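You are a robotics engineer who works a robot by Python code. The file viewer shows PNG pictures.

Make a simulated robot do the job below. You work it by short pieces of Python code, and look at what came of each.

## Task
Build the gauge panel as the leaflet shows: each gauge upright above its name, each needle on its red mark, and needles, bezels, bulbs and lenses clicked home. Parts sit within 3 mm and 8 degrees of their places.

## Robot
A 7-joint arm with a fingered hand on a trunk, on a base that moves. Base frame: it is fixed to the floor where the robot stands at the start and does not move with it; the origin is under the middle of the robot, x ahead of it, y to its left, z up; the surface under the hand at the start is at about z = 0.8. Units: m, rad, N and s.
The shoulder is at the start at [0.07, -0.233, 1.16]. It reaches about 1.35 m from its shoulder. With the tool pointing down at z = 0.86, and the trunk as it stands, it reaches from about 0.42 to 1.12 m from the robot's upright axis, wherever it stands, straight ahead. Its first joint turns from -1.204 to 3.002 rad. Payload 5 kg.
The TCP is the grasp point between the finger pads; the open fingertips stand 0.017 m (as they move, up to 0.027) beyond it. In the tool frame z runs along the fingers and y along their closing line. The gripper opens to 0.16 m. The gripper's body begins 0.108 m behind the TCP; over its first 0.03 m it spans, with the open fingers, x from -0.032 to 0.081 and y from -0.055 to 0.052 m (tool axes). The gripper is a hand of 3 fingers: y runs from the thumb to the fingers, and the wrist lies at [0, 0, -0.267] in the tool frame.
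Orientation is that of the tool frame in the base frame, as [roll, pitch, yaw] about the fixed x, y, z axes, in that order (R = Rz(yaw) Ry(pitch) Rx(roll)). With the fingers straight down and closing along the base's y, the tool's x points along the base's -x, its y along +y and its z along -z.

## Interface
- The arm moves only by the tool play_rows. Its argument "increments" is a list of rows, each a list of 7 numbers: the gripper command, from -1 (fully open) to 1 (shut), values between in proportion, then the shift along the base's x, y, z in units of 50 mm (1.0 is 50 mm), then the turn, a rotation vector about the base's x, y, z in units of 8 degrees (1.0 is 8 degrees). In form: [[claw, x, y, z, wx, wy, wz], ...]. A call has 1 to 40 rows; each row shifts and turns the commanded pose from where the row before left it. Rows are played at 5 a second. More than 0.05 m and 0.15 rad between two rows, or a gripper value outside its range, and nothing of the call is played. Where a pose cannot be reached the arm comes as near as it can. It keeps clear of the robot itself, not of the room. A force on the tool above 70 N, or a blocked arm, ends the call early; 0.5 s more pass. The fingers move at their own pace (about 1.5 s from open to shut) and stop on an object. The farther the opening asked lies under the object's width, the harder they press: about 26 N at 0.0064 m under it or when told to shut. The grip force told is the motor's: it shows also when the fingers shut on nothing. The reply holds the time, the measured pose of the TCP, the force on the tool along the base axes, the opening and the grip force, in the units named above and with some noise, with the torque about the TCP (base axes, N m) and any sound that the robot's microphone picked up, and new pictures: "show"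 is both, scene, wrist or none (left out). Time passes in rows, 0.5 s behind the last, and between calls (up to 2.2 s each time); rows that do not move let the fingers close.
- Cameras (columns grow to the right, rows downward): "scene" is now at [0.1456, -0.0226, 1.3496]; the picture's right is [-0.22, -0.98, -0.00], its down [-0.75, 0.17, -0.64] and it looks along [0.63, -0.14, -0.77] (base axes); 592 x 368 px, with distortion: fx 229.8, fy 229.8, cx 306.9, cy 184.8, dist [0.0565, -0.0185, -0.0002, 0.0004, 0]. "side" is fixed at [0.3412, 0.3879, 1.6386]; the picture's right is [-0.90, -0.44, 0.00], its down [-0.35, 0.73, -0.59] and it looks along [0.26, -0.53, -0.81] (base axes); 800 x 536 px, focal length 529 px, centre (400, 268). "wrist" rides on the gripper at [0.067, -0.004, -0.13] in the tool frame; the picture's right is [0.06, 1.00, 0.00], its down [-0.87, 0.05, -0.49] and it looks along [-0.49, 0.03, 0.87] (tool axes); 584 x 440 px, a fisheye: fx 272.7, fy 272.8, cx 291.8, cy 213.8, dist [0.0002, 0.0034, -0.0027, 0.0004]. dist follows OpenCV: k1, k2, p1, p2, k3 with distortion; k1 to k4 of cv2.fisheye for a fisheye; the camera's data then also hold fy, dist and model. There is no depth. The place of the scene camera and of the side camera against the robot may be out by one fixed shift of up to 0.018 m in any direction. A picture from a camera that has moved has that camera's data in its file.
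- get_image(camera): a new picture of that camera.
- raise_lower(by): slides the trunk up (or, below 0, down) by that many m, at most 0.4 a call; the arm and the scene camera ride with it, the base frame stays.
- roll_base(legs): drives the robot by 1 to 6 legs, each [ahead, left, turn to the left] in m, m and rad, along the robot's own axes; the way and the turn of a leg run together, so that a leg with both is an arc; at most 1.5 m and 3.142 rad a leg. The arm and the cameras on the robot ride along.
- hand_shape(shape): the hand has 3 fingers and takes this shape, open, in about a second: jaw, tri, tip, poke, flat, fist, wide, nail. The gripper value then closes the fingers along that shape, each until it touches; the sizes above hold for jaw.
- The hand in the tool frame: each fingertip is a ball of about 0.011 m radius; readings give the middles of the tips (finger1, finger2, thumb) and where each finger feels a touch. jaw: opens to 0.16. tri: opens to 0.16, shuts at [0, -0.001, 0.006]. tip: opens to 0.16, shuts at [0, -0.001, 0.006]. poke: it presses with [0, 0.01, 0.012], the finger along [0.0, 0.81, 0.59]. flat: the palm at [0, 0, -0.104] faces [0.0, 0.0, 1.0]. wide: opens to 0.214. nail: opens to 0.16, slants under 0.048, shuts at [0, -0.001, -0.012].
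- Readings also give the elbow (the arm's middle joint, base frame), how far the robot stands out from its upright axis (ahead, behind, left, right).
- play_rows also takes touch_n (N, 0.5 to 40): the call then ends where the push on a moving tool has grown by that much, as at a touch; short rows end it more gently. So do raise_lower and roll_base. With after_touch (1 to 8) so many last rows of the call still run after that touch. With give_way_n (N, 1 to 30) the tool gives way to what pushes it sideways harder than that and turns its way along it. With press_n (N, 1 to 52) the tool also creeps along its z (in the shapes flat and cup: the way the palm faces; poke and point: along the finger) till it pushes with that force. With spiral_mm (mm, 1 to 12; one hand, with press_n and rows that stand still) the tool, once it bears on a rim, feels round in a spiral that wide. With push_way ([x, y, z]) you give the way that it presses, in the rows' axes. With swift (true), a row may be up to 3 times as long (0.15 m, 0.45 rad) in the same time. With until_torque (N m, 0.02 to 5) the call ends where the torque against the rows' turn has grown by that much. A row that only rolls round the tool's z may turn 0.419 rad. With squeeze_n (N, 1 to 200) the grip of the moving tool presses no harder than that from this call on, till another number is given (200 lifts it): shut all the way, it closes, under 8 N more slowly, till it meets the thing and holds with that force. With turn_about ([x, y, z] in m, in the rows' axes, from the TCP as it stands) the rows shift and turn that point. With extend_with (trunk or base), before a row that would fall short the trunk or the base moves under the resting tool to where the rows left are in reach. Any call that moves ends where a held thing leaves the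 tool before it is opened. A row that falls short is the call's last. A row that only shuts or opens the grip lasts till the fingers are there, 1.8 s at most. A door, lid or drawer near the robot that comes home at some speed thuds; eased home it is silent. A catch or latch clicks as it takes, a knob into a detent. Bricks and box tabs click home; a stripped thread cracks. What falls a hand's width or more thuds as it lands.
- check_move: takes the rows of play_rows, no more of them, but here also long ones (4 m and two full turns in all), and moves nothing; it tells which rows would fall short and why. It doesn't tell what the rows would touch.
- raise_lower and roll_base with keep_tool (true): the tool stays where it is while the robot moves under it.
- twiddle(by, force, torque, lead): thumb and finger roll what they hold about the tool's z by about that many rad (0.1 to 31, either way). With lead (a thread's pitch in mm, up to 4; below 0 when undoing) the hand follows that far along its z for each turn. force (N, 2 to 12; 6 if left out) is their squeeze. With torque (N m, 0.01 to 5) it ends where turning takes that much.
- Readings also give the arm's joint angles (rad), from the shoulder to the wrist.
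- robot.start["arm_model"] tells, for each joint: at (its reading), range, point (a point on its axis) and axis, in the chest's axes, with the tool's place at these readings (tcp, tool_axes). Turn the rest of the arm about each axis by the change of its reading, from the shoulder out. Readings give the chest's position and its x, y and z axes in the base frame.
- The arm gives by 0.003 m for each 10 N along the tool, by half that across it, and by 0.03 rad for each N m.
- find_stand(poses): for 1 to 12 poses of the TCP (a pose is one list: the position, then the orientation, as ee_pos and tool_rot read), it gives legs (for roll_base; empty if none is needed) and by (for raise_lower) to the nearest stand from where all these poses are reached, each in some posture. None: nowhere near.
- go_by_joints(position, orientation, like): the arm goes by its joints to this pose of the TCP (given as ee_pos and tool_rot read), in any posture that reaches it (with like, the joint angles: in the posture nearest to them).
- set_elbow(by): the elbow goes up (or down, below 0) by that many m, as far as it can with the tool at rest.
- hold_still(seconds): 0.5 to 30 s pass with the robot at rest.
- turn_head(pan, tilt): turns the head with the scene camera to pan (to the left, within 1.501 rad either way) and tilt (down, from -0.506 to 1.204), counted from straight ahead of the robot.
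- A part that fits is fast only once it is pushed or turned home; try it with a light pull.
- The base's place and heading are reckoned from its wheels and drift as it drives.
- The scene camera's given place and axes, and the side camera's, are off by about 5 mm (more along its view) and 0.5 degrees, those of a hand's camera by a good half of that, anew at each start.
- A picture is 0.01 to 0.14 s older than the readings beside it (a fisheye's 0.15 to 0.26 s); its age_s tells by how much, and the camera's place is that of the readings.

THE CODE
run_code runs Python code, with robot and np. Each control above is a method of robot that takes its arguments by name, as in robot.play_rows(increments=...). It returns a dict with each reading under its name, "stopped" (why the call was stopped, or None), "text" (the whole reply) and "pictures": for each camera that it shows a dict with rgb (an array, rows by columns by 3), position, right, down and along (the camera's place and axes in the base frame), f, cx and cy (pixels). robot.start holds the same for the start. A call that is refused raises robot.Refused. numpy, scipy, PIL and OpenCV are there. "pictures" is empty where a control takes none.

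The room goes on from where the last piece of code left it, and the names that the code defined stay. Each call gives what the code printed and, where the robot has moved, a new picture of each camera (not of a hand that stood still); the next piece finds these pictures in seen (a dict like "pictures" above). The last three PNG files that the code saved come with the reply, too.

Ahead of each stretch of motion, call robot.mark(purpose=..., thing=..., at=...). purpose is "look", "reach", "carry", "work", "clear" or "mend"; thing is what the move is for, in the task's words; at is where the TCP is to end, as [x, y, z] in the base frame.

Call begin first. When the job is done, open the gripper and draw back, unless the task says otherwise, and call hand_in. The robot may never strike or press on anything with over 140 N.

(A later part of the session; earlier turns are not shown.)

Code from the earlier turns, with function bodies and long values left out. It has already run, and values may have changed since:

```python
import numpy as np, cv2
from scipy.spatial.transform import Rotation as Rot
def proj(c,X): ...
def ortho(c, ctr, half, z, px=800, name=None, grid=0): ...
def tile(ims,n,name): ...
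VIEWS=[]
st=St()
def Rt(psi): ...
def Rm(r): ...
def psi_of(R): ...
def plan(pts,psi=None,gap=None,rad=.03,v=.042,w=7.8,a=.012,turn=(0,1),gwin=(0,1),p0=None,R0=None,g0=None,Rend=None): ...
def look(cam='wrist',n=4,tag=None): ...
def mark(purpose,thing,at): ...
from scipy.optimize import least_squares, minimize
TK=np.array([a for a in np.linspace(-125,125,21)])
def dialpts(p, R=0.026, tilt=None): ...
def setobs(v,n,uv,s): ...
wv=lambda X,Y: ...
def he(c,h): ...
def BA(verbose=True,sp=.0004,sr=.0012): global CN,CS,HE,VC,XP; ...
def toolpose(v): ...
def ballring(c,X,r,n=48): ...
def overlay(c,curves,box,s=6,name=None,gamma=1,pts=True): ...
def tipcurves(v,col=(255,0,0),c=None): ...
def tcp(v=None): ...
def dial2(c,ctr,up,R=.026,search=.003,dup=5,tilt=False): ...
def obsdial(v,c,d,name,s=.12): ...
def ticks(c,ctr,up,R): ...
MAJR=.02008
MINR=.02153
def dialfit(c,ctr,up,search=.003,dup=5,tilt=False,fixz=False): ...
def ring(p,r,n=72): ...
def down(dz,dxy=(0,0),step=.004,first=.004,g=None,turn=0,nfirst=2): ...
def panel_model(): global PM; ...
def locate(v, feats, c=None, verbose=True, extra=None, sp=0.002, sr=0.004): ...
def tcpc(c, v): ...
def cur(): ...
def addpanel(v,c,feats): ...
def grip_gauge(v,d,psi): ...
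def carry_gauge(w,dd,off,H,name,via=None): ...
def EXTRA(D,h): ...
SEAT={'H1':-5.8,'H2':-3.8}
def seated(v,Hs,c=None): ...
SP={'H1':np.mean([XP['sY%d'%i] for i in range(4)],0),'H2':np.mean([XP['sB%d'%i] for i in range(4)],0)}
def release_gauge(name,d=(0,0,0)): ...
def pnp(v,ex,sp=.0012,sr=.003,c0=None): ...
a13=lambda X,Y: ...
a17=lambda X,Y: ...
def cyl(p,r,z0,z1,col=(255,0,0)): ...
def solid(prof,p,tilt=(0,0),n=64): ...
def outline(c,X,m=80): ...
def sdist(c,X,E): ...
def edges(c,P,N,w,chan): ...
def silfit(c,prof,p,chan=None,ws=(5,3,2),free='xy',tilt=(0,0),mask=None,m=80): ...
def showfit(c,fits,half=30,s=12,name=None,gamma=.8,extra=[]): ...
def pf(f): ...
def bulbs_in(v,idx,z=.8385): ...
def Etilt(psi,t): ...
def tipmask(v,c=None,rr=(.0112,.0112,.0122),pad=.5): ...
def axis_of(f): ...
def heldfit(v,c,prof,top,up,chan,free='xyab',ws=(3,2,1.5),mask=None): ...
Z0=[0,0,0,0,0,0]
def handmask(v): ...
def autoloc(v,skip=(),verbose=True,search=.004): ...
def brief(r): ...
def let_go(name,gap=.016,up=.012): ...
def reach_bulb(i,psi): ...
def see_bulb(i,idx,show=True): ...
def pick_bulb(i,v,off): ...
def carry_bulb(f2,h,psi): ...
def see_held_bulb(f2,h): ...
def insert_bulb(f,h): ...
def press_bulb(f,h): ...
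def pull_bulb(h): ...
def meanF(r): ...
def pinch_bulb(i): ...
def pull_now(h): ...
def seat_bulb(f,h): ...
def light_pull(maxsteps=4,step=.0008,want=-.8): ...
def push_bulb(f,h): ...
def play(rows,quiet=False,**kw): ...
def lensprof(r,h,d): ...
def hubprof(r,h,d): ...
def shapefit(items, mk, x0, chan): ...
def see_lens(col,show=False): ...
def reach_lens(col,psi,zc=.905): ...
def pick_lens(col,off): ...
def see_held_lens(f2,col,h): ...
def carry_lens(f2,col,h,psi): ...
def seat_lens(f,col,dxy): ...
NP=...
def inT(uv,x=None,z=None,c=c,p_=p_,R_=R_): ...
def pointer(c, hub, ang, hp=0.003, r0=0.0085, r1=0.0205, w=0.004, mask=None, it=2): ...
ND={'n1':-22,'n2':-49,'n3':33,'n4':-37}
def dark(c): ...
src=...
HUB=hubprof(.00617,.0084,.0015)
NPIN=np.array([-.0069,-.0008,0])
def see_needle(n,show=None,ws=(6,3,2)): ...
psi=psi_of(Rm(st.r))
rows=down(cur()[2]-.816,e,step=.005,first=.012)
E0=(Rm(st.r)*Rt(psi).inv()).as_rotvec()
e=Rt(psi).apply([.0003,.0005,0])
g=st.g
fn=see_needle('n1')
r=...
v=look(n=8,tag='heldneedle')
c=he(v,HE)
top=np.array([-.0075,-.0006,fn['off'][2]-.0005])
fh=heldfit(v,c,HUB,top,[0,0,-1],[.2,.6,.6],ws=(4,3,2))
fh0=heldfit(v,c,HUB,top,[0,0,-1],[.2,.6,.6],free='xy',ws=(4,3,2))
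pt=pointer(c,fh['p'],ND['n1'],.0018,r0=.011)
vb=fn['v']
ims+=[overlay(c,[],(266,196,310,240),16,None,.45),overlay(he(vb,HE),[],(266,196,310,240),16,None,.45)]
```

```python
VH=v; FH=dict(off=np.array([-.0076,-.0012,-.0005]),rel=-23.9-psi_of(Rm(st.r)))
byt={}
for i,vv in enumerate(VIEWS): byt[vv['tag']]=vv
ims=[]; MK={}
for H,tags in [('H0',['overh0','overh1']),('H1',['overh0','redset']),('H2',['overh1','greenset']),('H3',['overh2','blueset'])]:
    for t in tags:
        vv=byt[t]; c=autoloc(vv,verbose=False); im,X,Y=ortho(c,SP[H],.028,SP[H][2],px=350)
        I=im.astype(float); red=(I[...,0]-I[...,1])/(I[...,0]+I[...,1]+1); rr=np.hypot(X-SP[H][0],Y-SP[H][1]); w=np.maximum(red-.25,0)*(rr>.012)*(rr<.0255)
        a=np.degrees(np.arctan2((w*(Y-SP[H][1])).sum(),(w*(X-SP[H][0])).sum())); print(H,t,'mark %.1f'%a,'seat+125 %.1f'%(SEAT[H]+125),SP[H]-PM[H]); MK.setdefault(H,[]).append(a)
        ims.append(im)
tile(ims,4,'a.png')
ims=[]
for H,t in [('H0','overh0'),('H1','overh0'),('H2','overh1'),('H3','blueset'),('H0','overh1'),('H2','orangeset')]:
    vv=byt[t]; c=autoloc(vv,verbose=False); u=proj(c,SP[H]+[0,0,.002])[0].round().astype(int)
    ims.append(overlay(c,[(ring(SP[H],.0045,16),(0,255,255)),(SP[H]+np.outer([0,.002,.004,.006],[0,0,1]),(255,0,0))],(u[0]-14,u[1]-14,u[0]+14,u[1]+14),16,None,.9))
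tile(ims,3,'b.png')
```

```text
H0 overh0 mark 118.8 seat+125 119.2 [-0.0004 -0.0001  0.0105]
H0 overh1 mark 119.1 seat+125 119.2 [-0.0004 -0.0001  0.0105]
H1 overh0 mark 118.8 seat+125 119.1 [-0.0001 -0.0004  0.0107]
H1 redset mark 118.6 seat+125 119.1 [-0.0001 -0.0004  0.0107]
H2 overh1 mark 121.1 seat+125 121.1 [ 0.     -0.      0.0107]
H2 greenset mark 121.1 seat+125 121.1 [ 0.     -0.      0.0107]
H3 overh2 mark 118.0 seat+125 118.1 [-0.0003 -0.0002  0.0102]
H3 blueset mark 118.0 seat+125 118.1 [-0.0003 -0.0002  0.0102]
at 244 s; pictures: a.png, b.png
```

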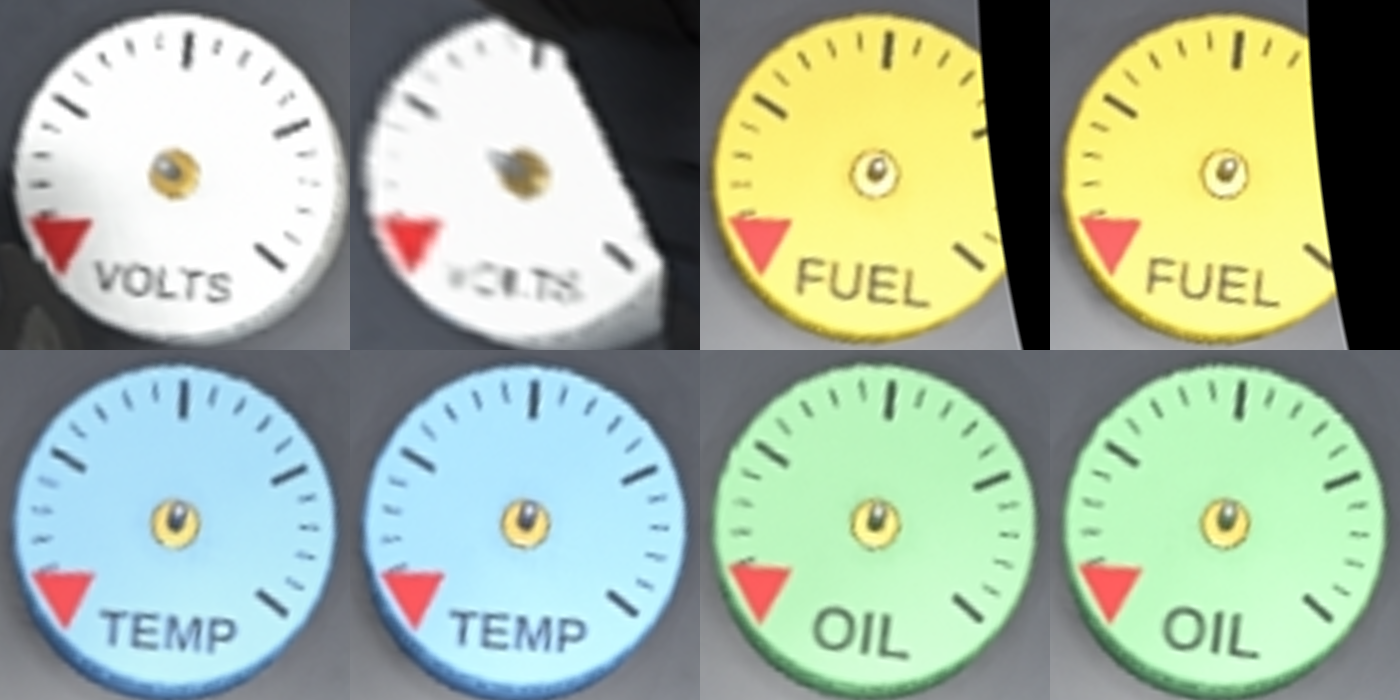

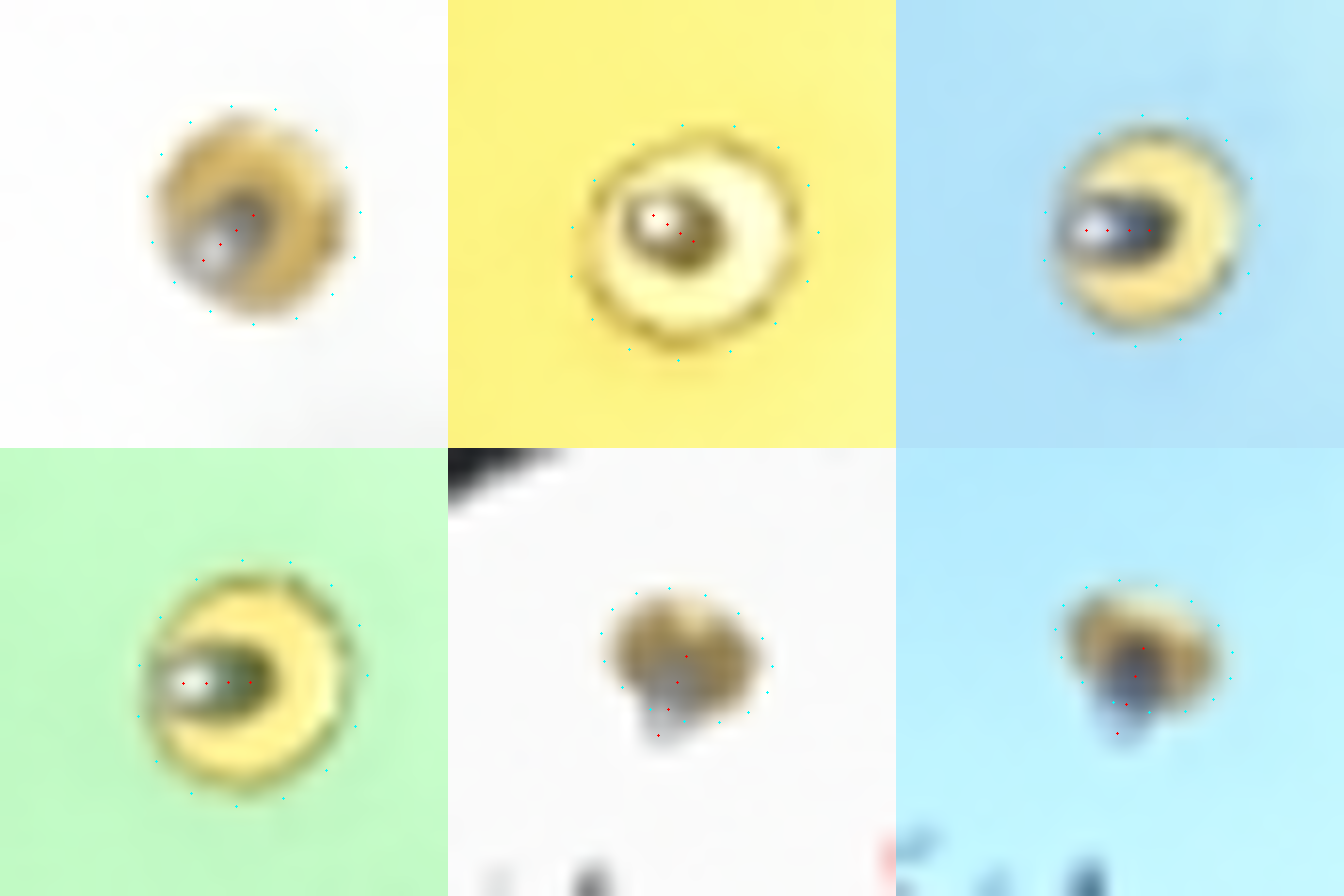

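```python
src='''
MARK={'H0':119.0,'H1':118.8,'H2':121.1,'H3':118.0}
_handmask0=globals().get('_handmask0',handmask)
def handmask(v):
    if v['r']['shape']!='nail': return _handmask0(v)
    m=np.zeros((440,584),np.uint8); k=np.clip((v['r']['finger_gap']-.003)/.0215,0,1.5)
    T=np.array([(91,228),(100,212),(130,207),(152,210),(178,197),(185,186),(215,183),(230,189),(272,189),(282,205),(280,230),(262,236),(225,240),(212,250),(165,268),(178,365),(75,365),(83,300)],float)
    F=np.array([(282,185),(290,166),(340,165),(350,163),(378,166),(388,180),(425,197),(445,194),(473,207),(478,228),(500,300),(512,370),(380,370),(398,292),(350,274),(340,264),(300,259),(289,240),(297,220),(290,205)],float)
    for s in (0,.5,1) if k>.2 else (0,):
        if k>.2 and s<1: continue
        cv2.fillPoly(m,[(T-[19*k*s,0]*(T[:,1:]<290)).astype(np.int32),(F+[24*k*s,0]*(F[:,1:]<290)).astype(np.int32)],1)
    m[362:]=1
    if v['r']['finger_force']>3: cv2.circle(m,(288,219),17,1,-1); cv2.circle(m,(280,241),9,1,-1)
    m=cv2.dilate(m,np.ones((7,7),np.uint8)); yy,xx=np.mgrid[:440,:584]; m[np.hypot(xx-292,yy-214)>285]=1; m[:3]=1;m[-3:]=1;m[:,:3]=1;m[:,-3:]=1
    return m>0
def see_held_needle(FH,H,name='a.png'):
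    v=look(n=6,tag='over'+H); c=autoloc(v); p,R=tcpc(c,v); psi=psi_of(Rot.from_matrix(R))
    f0=heldfit(v,c,HUB,FH['off'],[0,0,-1],[.33,.33,.33],free='xy',ws=(3,2,1.5)); f1=heldfit(v,c,HUB,FH['off'],[0,0,-1],[.33,.33,.33],ws=(3,2,1.5))
    pt=pointer(c,f0['p'],psi+FH['rel'],.0018,r0=.012,r1=.020)
    print('hub-spindle',f0['p']-SP[H],'tilted fit',f1['p']-SP[H],'tcp-reading',p-cur(),'pointer',pt and [pt[k] for k in ('ang','miss','angc','n')],'mark',MARK[H])
    showfit(c,[f0,f1],32,11,name,.55,extra=[(pt['P'],(0,255,255))] if pt else []); f0['d']=f0['p']-SP[H]; f0['pt']=pt; f0['v']=v; f0['c']=c; f0['f1']=f1; return f0
def carry_needle(FH,H,zc=.897,hov=.0095):
    psi=MARK[H]-FH['rel']; tgt=SP[H]+[0,0,hov]-Rt(psi).apply(FH['off']); p0=cur(); d=(tgt-p0)[:2]; d=d/np.linalg.norm(d)*.003
    rows=[[1,0,0,.003/.05,0,0,0],[1,0,0,.008/.05,0,0,0]]; p1=p0+[0,0,.011]
    rows+=plan([[p0[0],p0[1],zc],[tgt[0]-d[0],tgt[1]-d[1],zc],tgt],psi=psi,rad=.014,p0=p1,turn=(.02,-.008))
    mark('carry','needle',tgt-[0,0,hov]); print(len(rows)); r=play(rows)
    return r
'''
open('/workdir/runs/start0/lib13.py','a').write(src); exec(src)
r=carry_needle(FH,'H0')
if not r['stopped']: f=see_held_needle(FH,'H0')
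```

```text
24
t 249.4 pos [0.6927, 0.1114, 0.8699] psi 129.1 tilt [0.4 0.5] F [-0.2, 0.4, -0.5] gap 0.0022 grip 4.9 fingertips: [[0.0148, 0.0085, -0.0132], [-0.0149, 0.0123, -0.0114], [0.0002, -0.0138, -0.013]] | touch: [-, [-0.0098, 0.0055, -0.0061], [-0.0054, -0.0056, -0.005]]
loc ['H1', 'H2'] [] [ 1.4 -1.8  1.2 -1.4  0.5  1.3] n 35 med px 0.14 sd mm [0.18 0.09 0.45]
top in tool [-0.0075 -0.0013 -0.0005] lean in tool [-0. -0.] lean in base [-0.3 -0.2] med 0.31 n 45
top in tool [-0.0074 -0.0015 -0.0005] lean in tool [-1.7  3.6] lean in base [-4.2 -1.2] med 0.34 n 44
hub-spindle [ 0.0009 -0.0014  0.0076] tilted fit [ 0.0011 -0.0014  0.0076] tcp-reading [ 0.0018 -0.0016  0.0006] pointer [np.float64(119.8), np.float64(-0.00102), np.float64(116.0), 12] mark 119.0
at 249 s; pictures: scene, wrist, side, a.png
```

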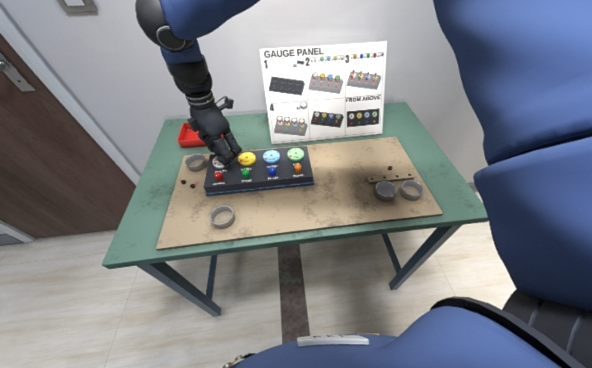

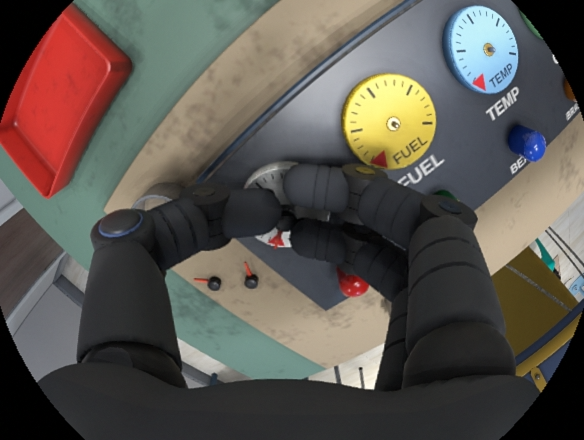

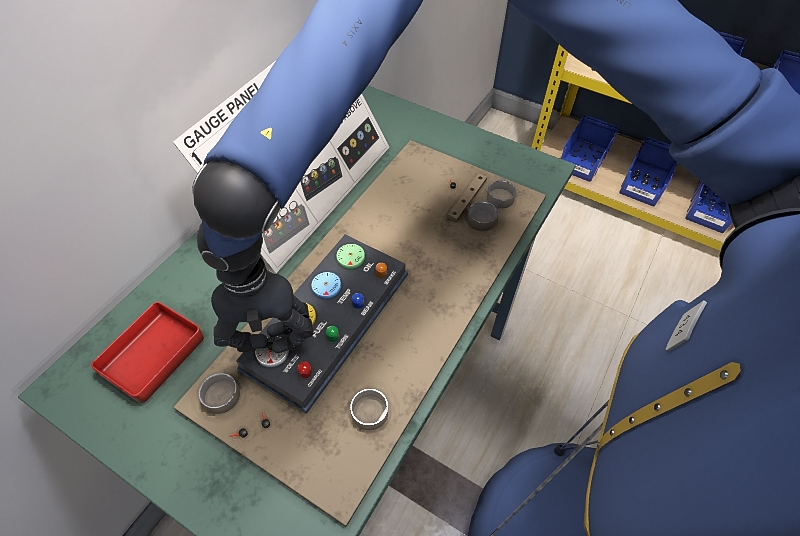

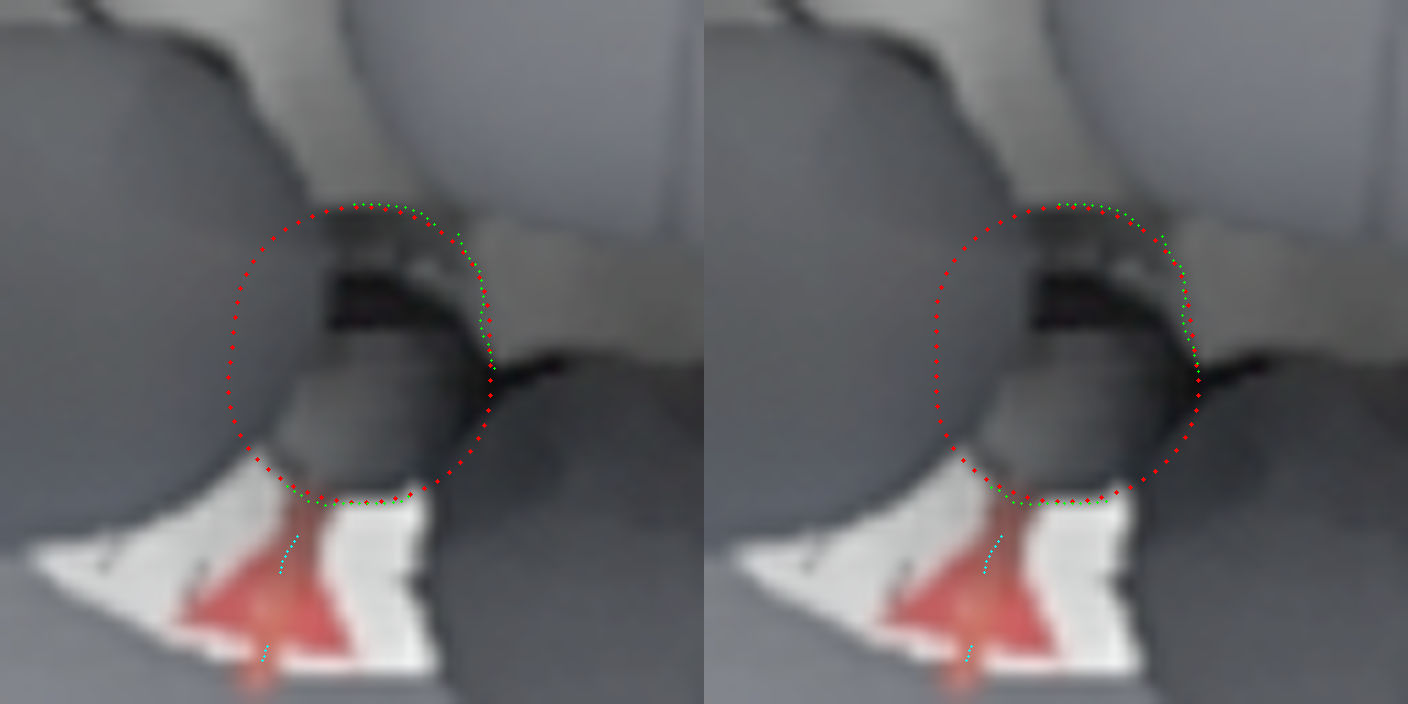

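```python
def dialover(f,H,name='a.png'):
    c=f['c']; on,_=dialpts(np.array([*SP[H],SEAT[H]]),.0259)
    e=lambda a:np.array([np.cos(np.radians(a)),np.sin(np.radians(a)),0])
    tr=np.array([SP[H]+.0152*e(MARK[H]),SP[H]+.0242*e(MARK[H]-12.3),SP[H]+.0242*e(MARK[H]+12.3)])
    overlay(c,[(ring(SP[H],.0259,90),(0,255,255)),(on,(255,255,0)),(tr,(0,255,0)),(SP[H]+np.outer([0,.006,f['d'][2]],[0,0,1]),(255,0,255)),(f['p'][None],(255,0,0))],(235,150,345,260),10,name,.6)
dialover(f,'H0')
c=autoloc(byt['overh0'],verbose=False); u=proj(c,SP['H0'])[0].round().astype(int)
e=lambda a:np.array([np.cos(np.radians(a)),np.sin(np.radians(a)),0]); H='H0'
tr=np.array([SP[H]+.0152*e(MARK[H]),SP[H]+.0242*e(MARK[H]-12.3),SP[H]+.0242*e(MARK[H]+12.3)])
overlay(c,[(ring(SP[H],.0259,90),(0,255,255)),(tr,(0,255,0))],(u[0]-50,u[1]-50,u[0]+50,u[1]+50),9,'b.png',.8)
```

```text
at 249 s; pictures: a.png, b.png
```

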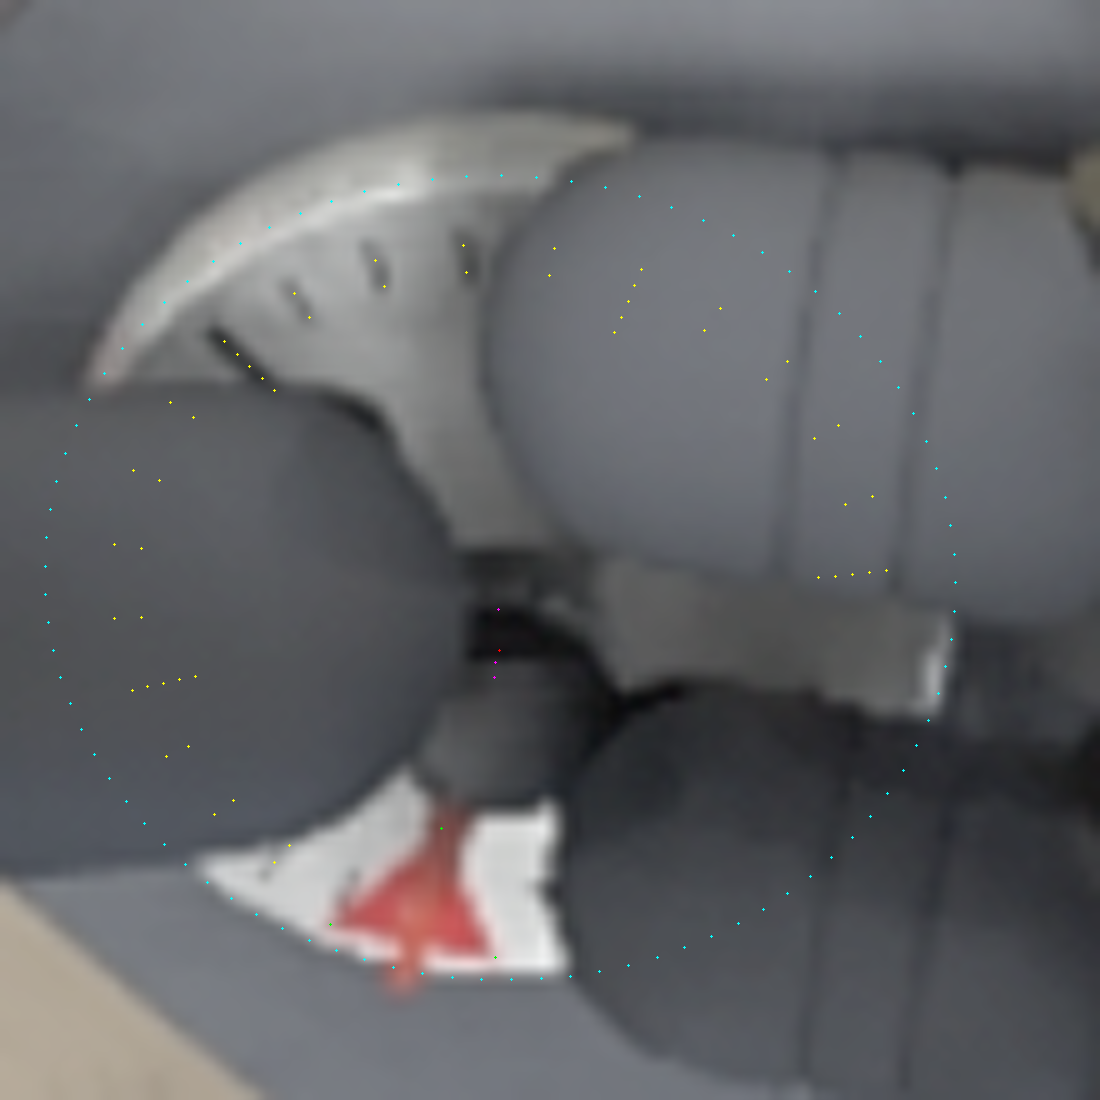

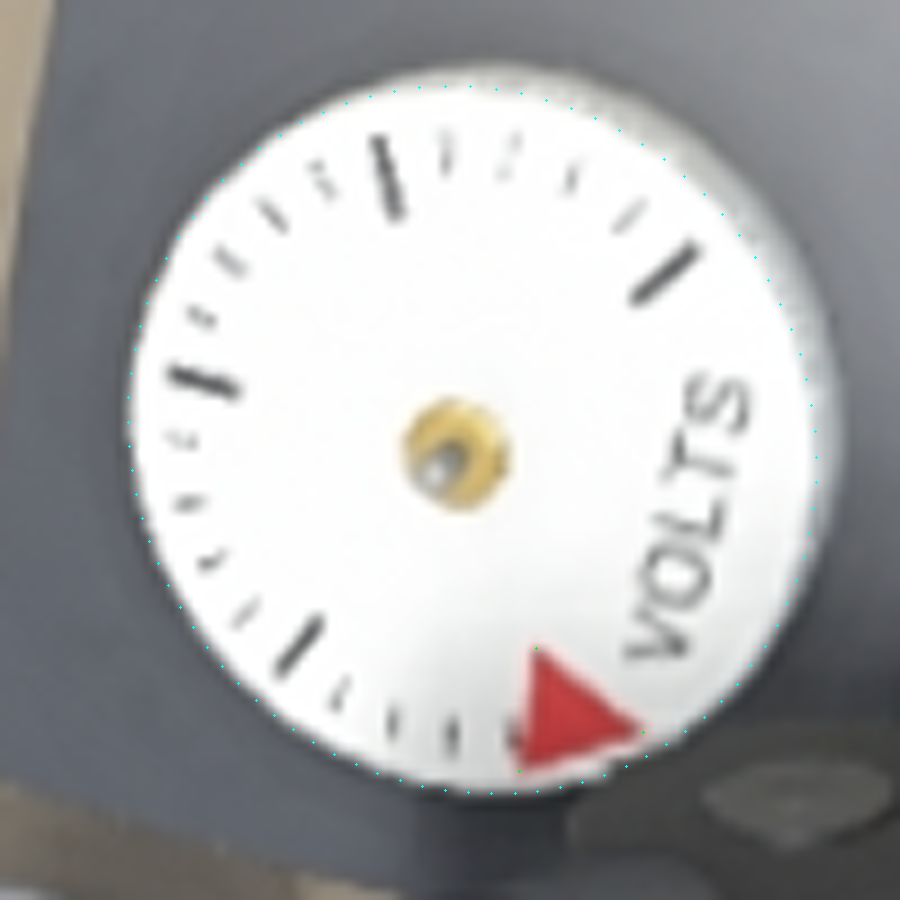

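```python
mark('work','needle',cur()+[-.0009,.0014,-.0075])
r=play(down(.0008,(-.0008,.0013),first=.0008,step=.001) if False else [[1,-.0008*k/.05,.0013*k/.05,-.0008*k/.05,0,0,0] for k in (.6,.4)],touch_n=3)
f=see_held_needle(FH,'H0'); dialover(f,'H0','b.png')
```

```text
t 250.0 pos [0.6925, 0.1129, 0.8693] psi 129.0 tilt [ 0.2 -0.1] F [-0.3, 0.3, -0.1] gap 0.0022 grip 5.5 fingertips: [[0.0148, 0.0085, -0.0132], [-0.0149, 0.0123, -0.0114], [0.0002, -0.0138, -0.013]] | touch: [-, [-0.0103, 0.0054, -0.005], [-0.006, -0.0052, -0.005]]
loc ['H1', 'H2'] [] [-0.1 -2.   0.4 -1.6  0.8 -0.2] n 34 med px 0.15 sd mm [0.18 0.1  0.46]
top in tool [-0.0075 -0.0013 -0.0005] lean in tool [ 0. -0.] lean in base [-0.1  0. ] med 0.39 n 46
top in tool [-0.0074 -0.0015 -0.0005] lean in tool [-2.4  4.6] lean in base [-5.2 -1. ] med 0.43 n 46
hub-spindle [ 0.0002 -0.0001  0.0077] tilted fit [0.0005 0.     0.0077] tcp-reading [ 0.0007 -0.0018  0.0004] pointer [np.float64(119.8), np.float64(-0.00113), np.float64(116.1), 9] mark 119.0
at 250 s; pictures: scene, wrist, side, a.png, b.png
```

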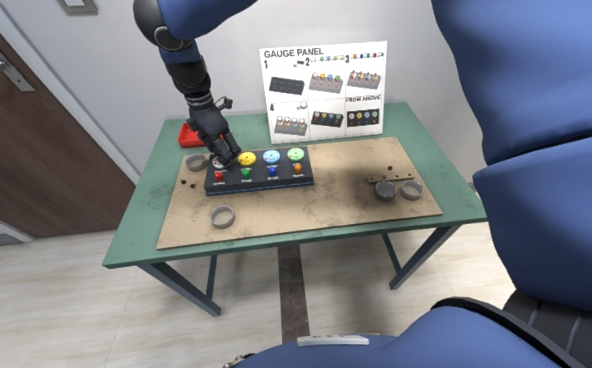

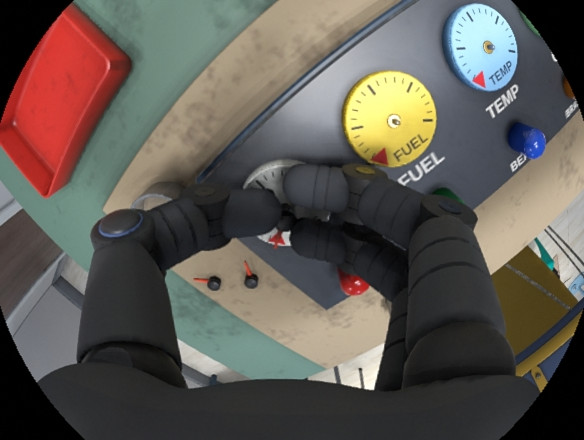

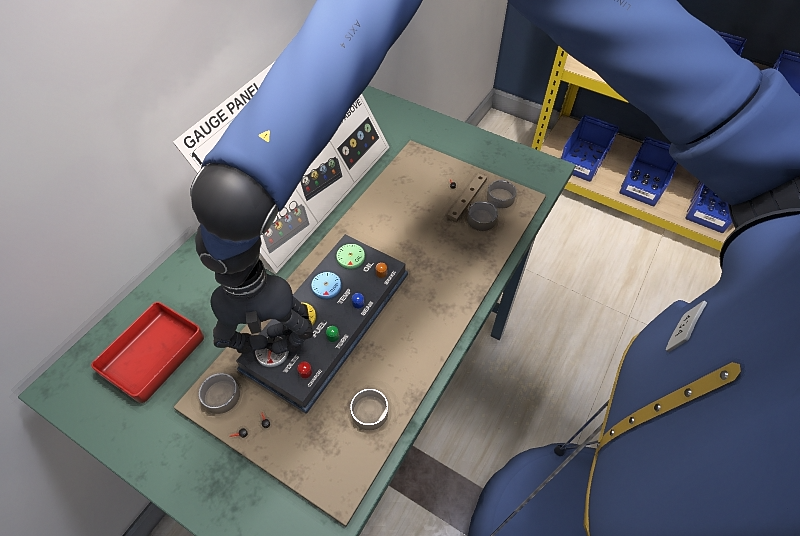

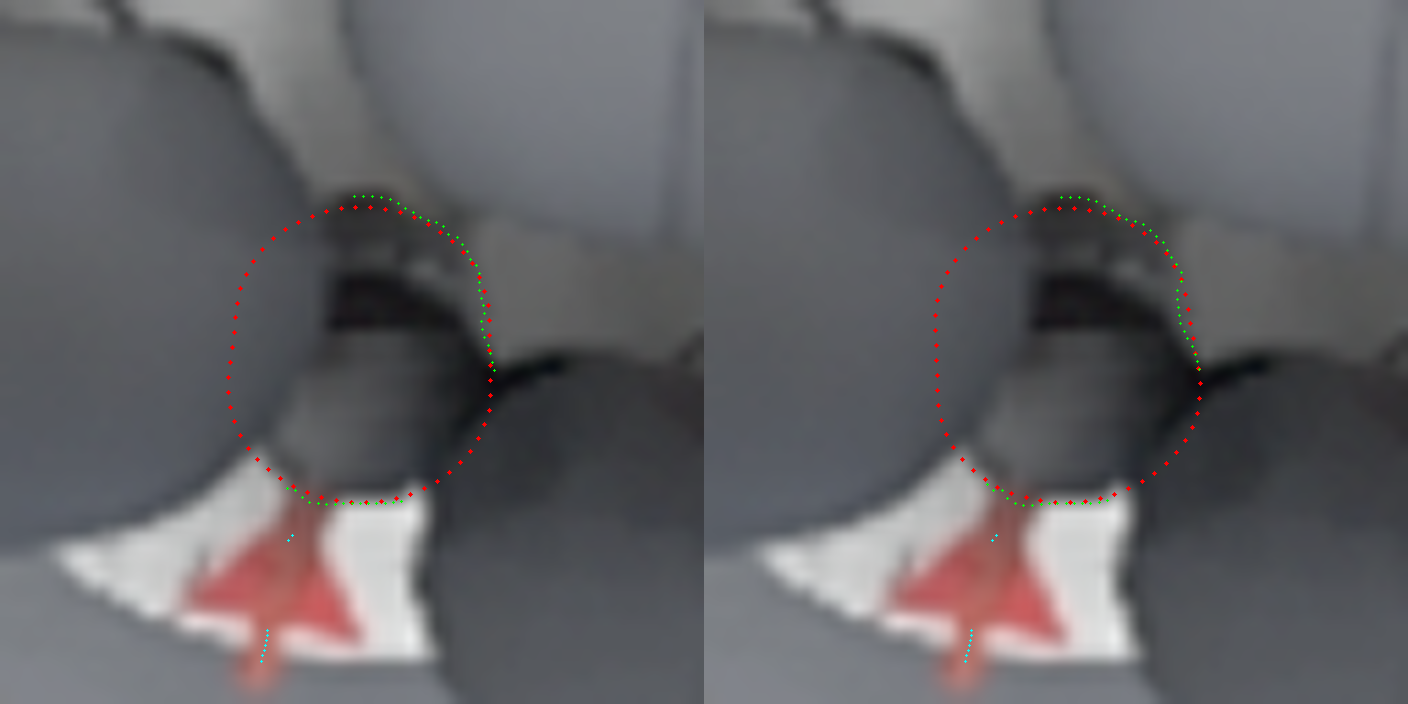

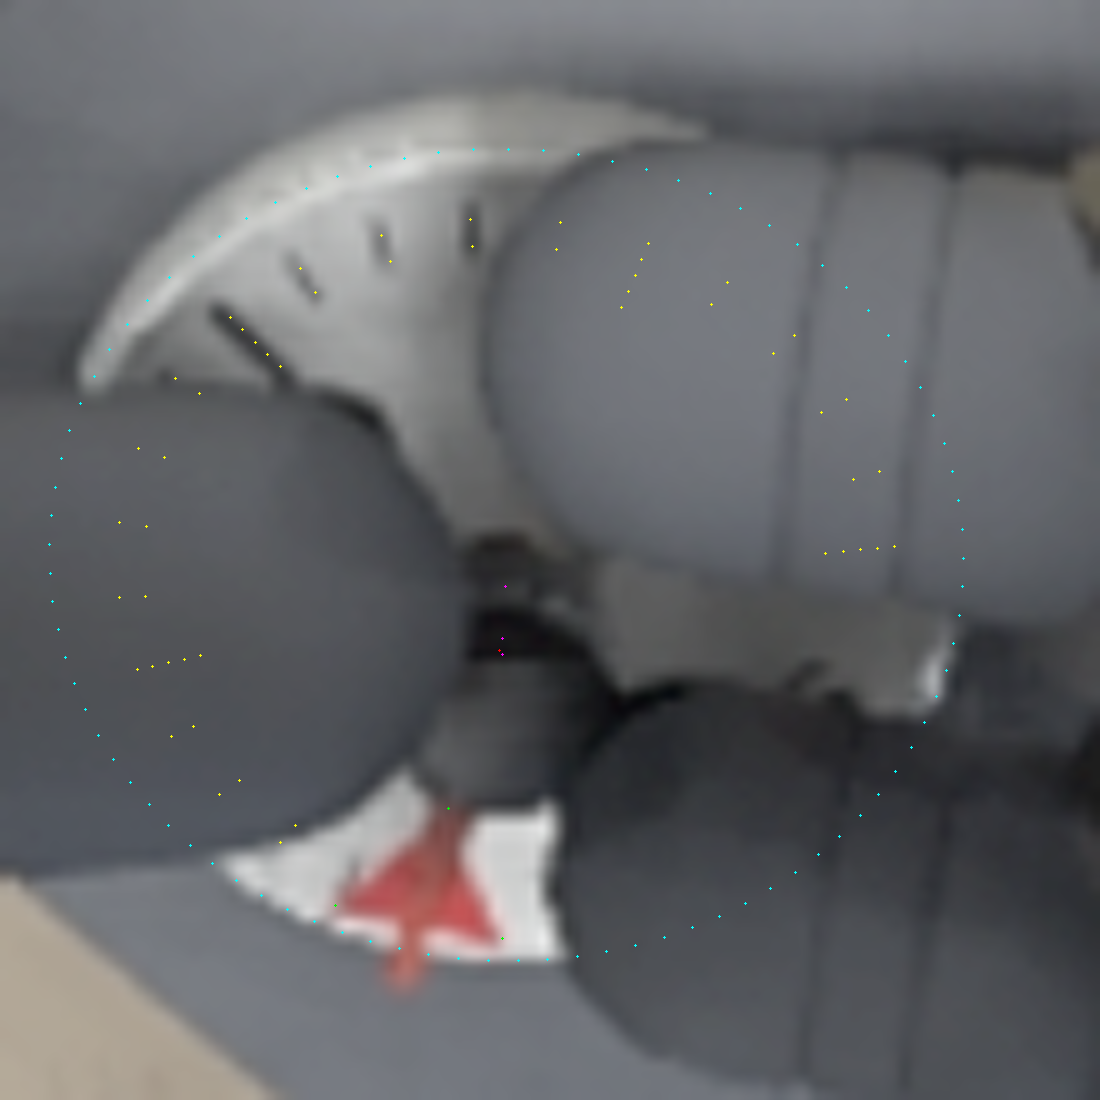

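```python
r=play(down(.0084,step=.0012)+[[1,*Z0]]*2,touch_n=4)
f=see_held_needle(FH,'H0')
```

```text
t 251.9 pos [0.6931, 0.1125, 0.8646] psi 129.0 tilt [ 0.2 -0.1] F [-1.2, -1.8, 1.7] gap 0.0021 grip 5.1 fingertips: [[0.0148, 0.0085, -0.0132], [-0.0149, 0.0123, -0.0114], [-0.001, -0.015, -0.013]] | touch: [-, [-0.0093, 0.0056, -0.0046], [-0.0063, -0.0066, -0.0053]] | heard: snap | stopped in row 7: the force on the tool changed by as much as was asked; the commanded pose now lies on the ro
loc ['H1', 'H2'] [] [ 0.3 -0.3 -0.  -1.   0.6 -0.5] n 30 med px 0.13 sd mm [0.18 0.11 0.43]
top in tool [-0.0075 -0.0021 -0.0005] lean in tool [ 0. -0.] lean in base [-0.1  0.1] med 0.33 n 44
top in tool [-0.0076 -0.0027 -0.0005] lean in tool [0.1 9.2] lean in base [-7.2 -5.8] med 0.32 n 44
hub-spindle [0.0006 0.0015 0.0018] tilted fit [0.0011 0.0019 0.0018] tcp-reading [ 0.0007 -0.0001 -0.0003] pointer [np.float64(136.1), np.float64(-0.00395), np.float64(121.1), 18] mark 119.0
at 252 s; pictures: scene, wrist, side, a.png
```

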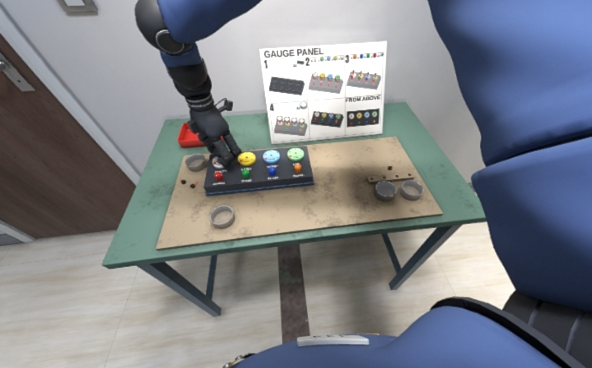

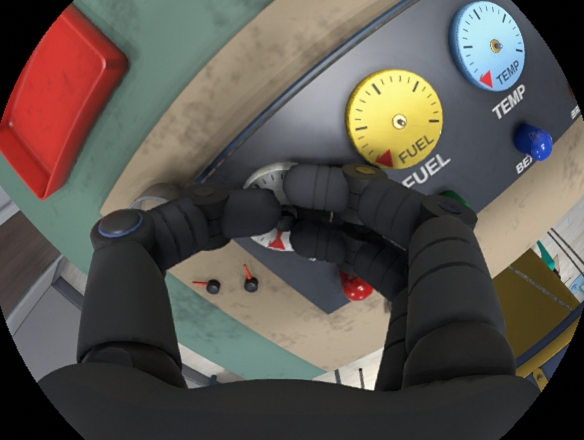

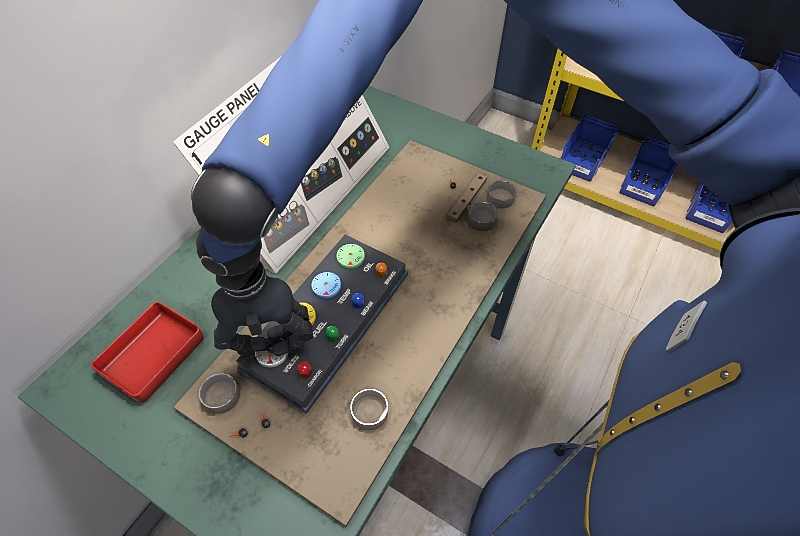

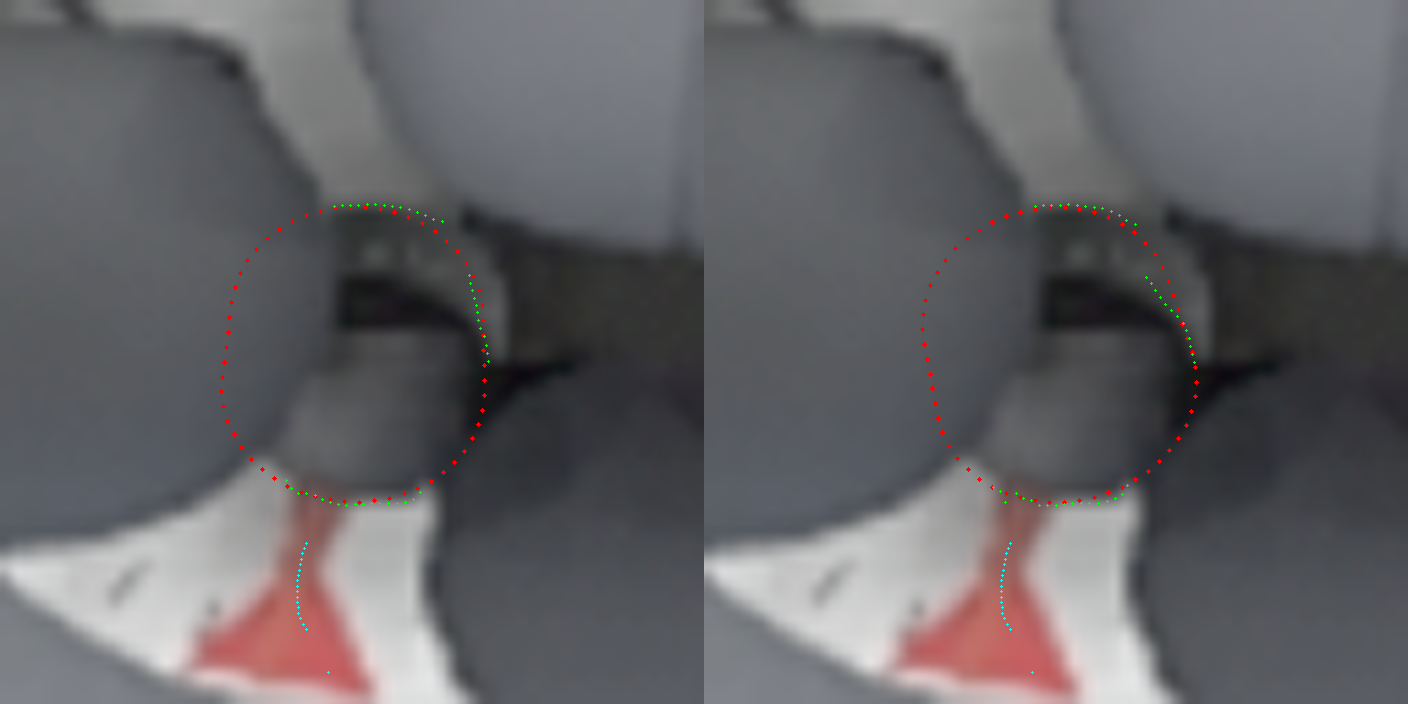

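```python
ok=light_pull(); print(ok)
if ok:
    let_go('needle',gap=.024,up=.014)
    v=look(tag='setH0'); c=autoloc(v); overlay(c,[(ring(SP['H0'],.0259,90),(0,255,255))],(225,140,355,270),8,'a.png',.7)
```

```text
pull 0 [-0.13 -0.59 -0.49] 0.865 5.3 []
pull 1 [-0.24 -0.56 -1.  ] 0.8643 5.4 []
True
loc ['H1', 'H2', 'H0'] [] [ -0.8   0.8  -0.5 -10.7   1.8   4.9] n 45 med px 0.30 sd mm [0.15 0.07 0.36]
at 256 s; pictures: scene, wrist, side, a.png
```

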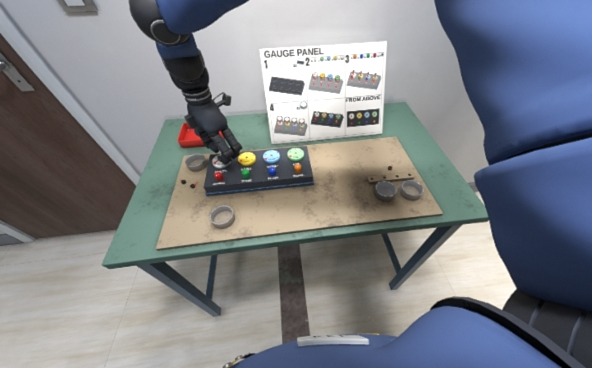

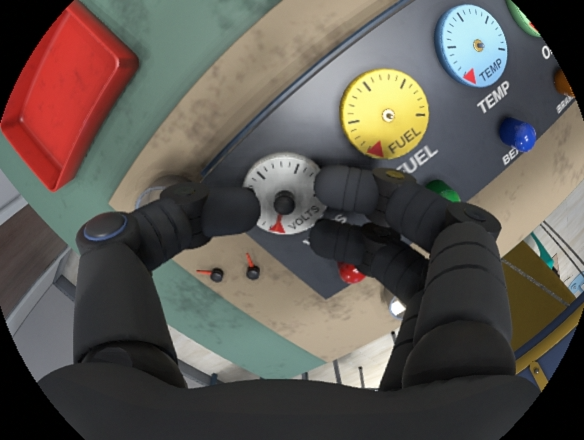

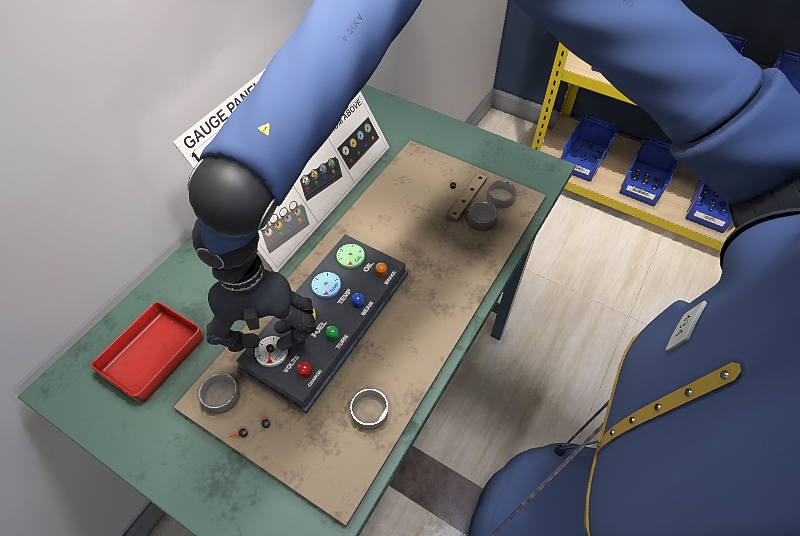

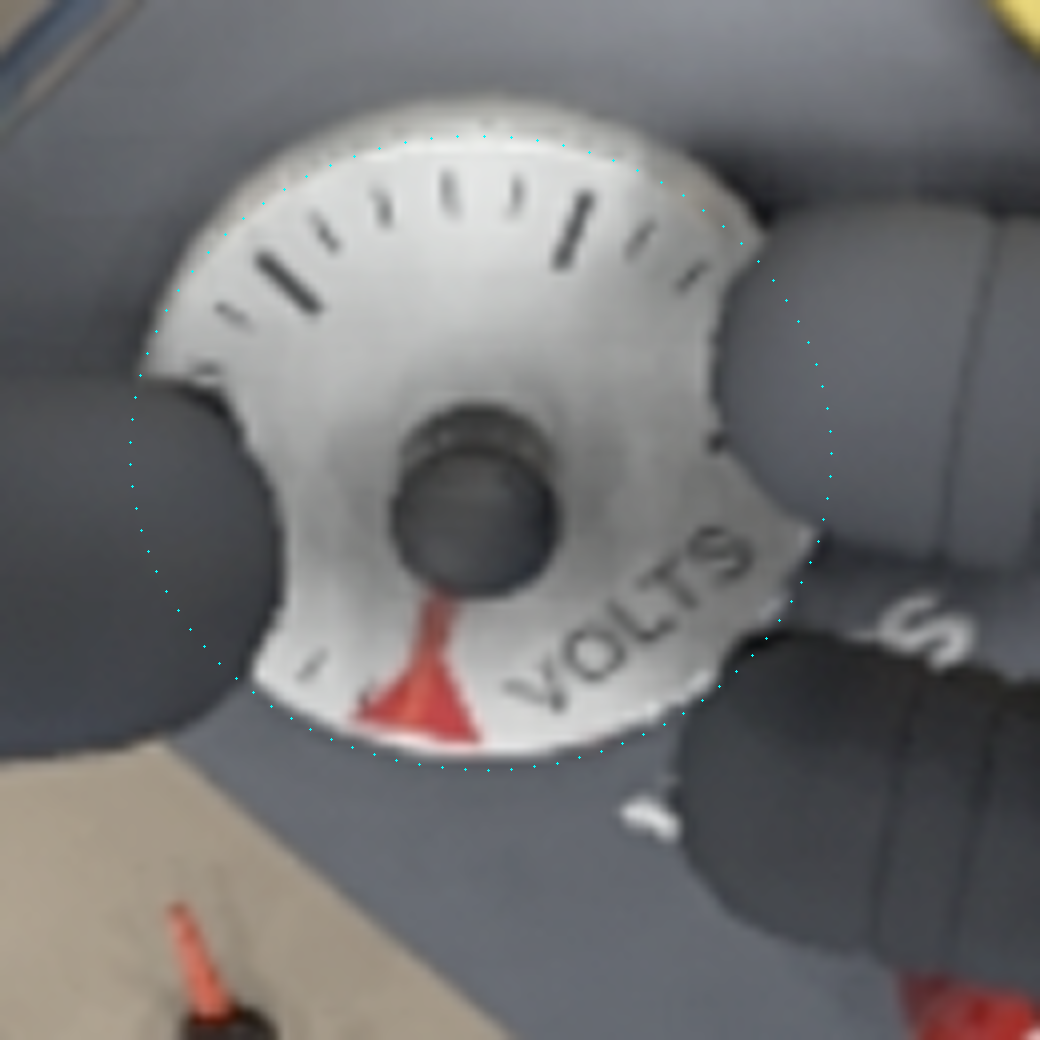

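```python
v=look(n=6,tag='setH0'); c=autoloc(v,skip=('H0',))
def dialfit_m(c,v,H,fixz=False,tilt=False):
    M=handmask(v); q=np.array([*SP[H],SEAT[H],0,0])
    def vis(X):
        uv=np.round(proj(c,X)).astype(int); ok=(uv[:,0]>=0)&(uv[:,0]<584)&(uv[:,1]>=0)&(uv[:,1]<440); uv=np.clip(uv,0,[583,439]); return (ok&~M[uv[:,1],uv[:,0]]).all()
    for it in range(3):
        T=ticks(c,q[:3],q[3],.0259); T={i:p for i,p in T.items() if vis(q[:3]+np.outer([.016,.02,.0245],[np.cos(np.radians(q[3]+TK[i])),np.sin(np.radians(q[3]+TK[i])),0]))}
        I=np.array(list(T)); uv=proj(c,np.array(list(T.values()))); Mj=I%5==0
        def model(q):
            t=np.radians(q[3]+TK[I]); rr=np.where(Mj,MAJR,MINR); D=np.stack([rr*np.cos(t),rr*np.sin(t),0*t],1)
            return Rot.from_rotvec([q[4],q[5],0]).apply(D)+q[:3]
        s=least_squares(lambda q:np.r_[(proj(c,model(q))-uv).ravel(),q[4:]*(1 if tilt else 1e3),(q[2]-SP[H][2])*(1e5 if fixz else 0)],q,loss='soft_l1',f_scale=.25,x_scale=[.001,.001,.001,1,.01,.01]); q=s.x
    print(H,'d',(q[:3]-SP[H]).round(4),'up %.1f (%.1f)'%(q[3],SEAT[H]),'tilt',np.degrees(q[4:]).round(1),'n',len(I),'rms %.2f'%np.sqrt(np.mean(s.fun**2))); return q
for H in ('H0','H1','H2'):
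    dialfit_m(c,v,H,fixz=True); dialfit_m(c,v,H)
on,_=dialpts(np.array([*SP['H0'],SEAT['H0']]),.0259)
overlay(c,[(ring(SP['H0'],.0259,90),(0,255,255)),(on,(255,255,0)),(ring(PM['H0'],.0259,90),(255,0,255))],(225,140,355,270),8,'a.png',.7)
s_=look('side',n=6,tag='side_setH0'); u=proj(CS,SP['H0'])[0].astype(int); overlay(dict(CS,rgb=s_['rgb']),[(ring(SP['H0'],.0259,40),(0,255,255))],(u[0]-30,u[1]-30,u[0]+30,u[1]+30),14,'b.png',.8)
```

```text
loc ['H1', 'H2'] [] [-0.3 -0.5  0.9 -1.4  1.1  0.2] n 38 med px 0.16 sd mm [0.17 0.09 0.47]
H0 d [0.0006 0.0007 0.    ] up -5.2 (-5.8) tilt [ 0. -0.] n 7 rms 0.16
H0 d [0.0008 0.0004 0.0009] up -5.2 (-5.8) tilt [ 0. -0.] n 7 rms 0.15
H1 d [ 0.  0. -0.] up -6.0 (-5.9) tilt [ 0. -0.] n 19 rms 0.17
H1 d [-0.0001 -0.     -0.0002] up -6.0 (-5.9) tilt [ 0. -0.] n 19 rms 0.16
H2 d [ 0. -0. -0.] up -3.8 (-3.9) tilt [ 0. -0.] n 19 rms 0.12
H2 d [-0.0001 -0.0003 -0.0003] up -3.8 (-3.9) tilt [ 0. -0.] n 19 rms 0.11
at 256 s; pictures: a.png, b.png
```

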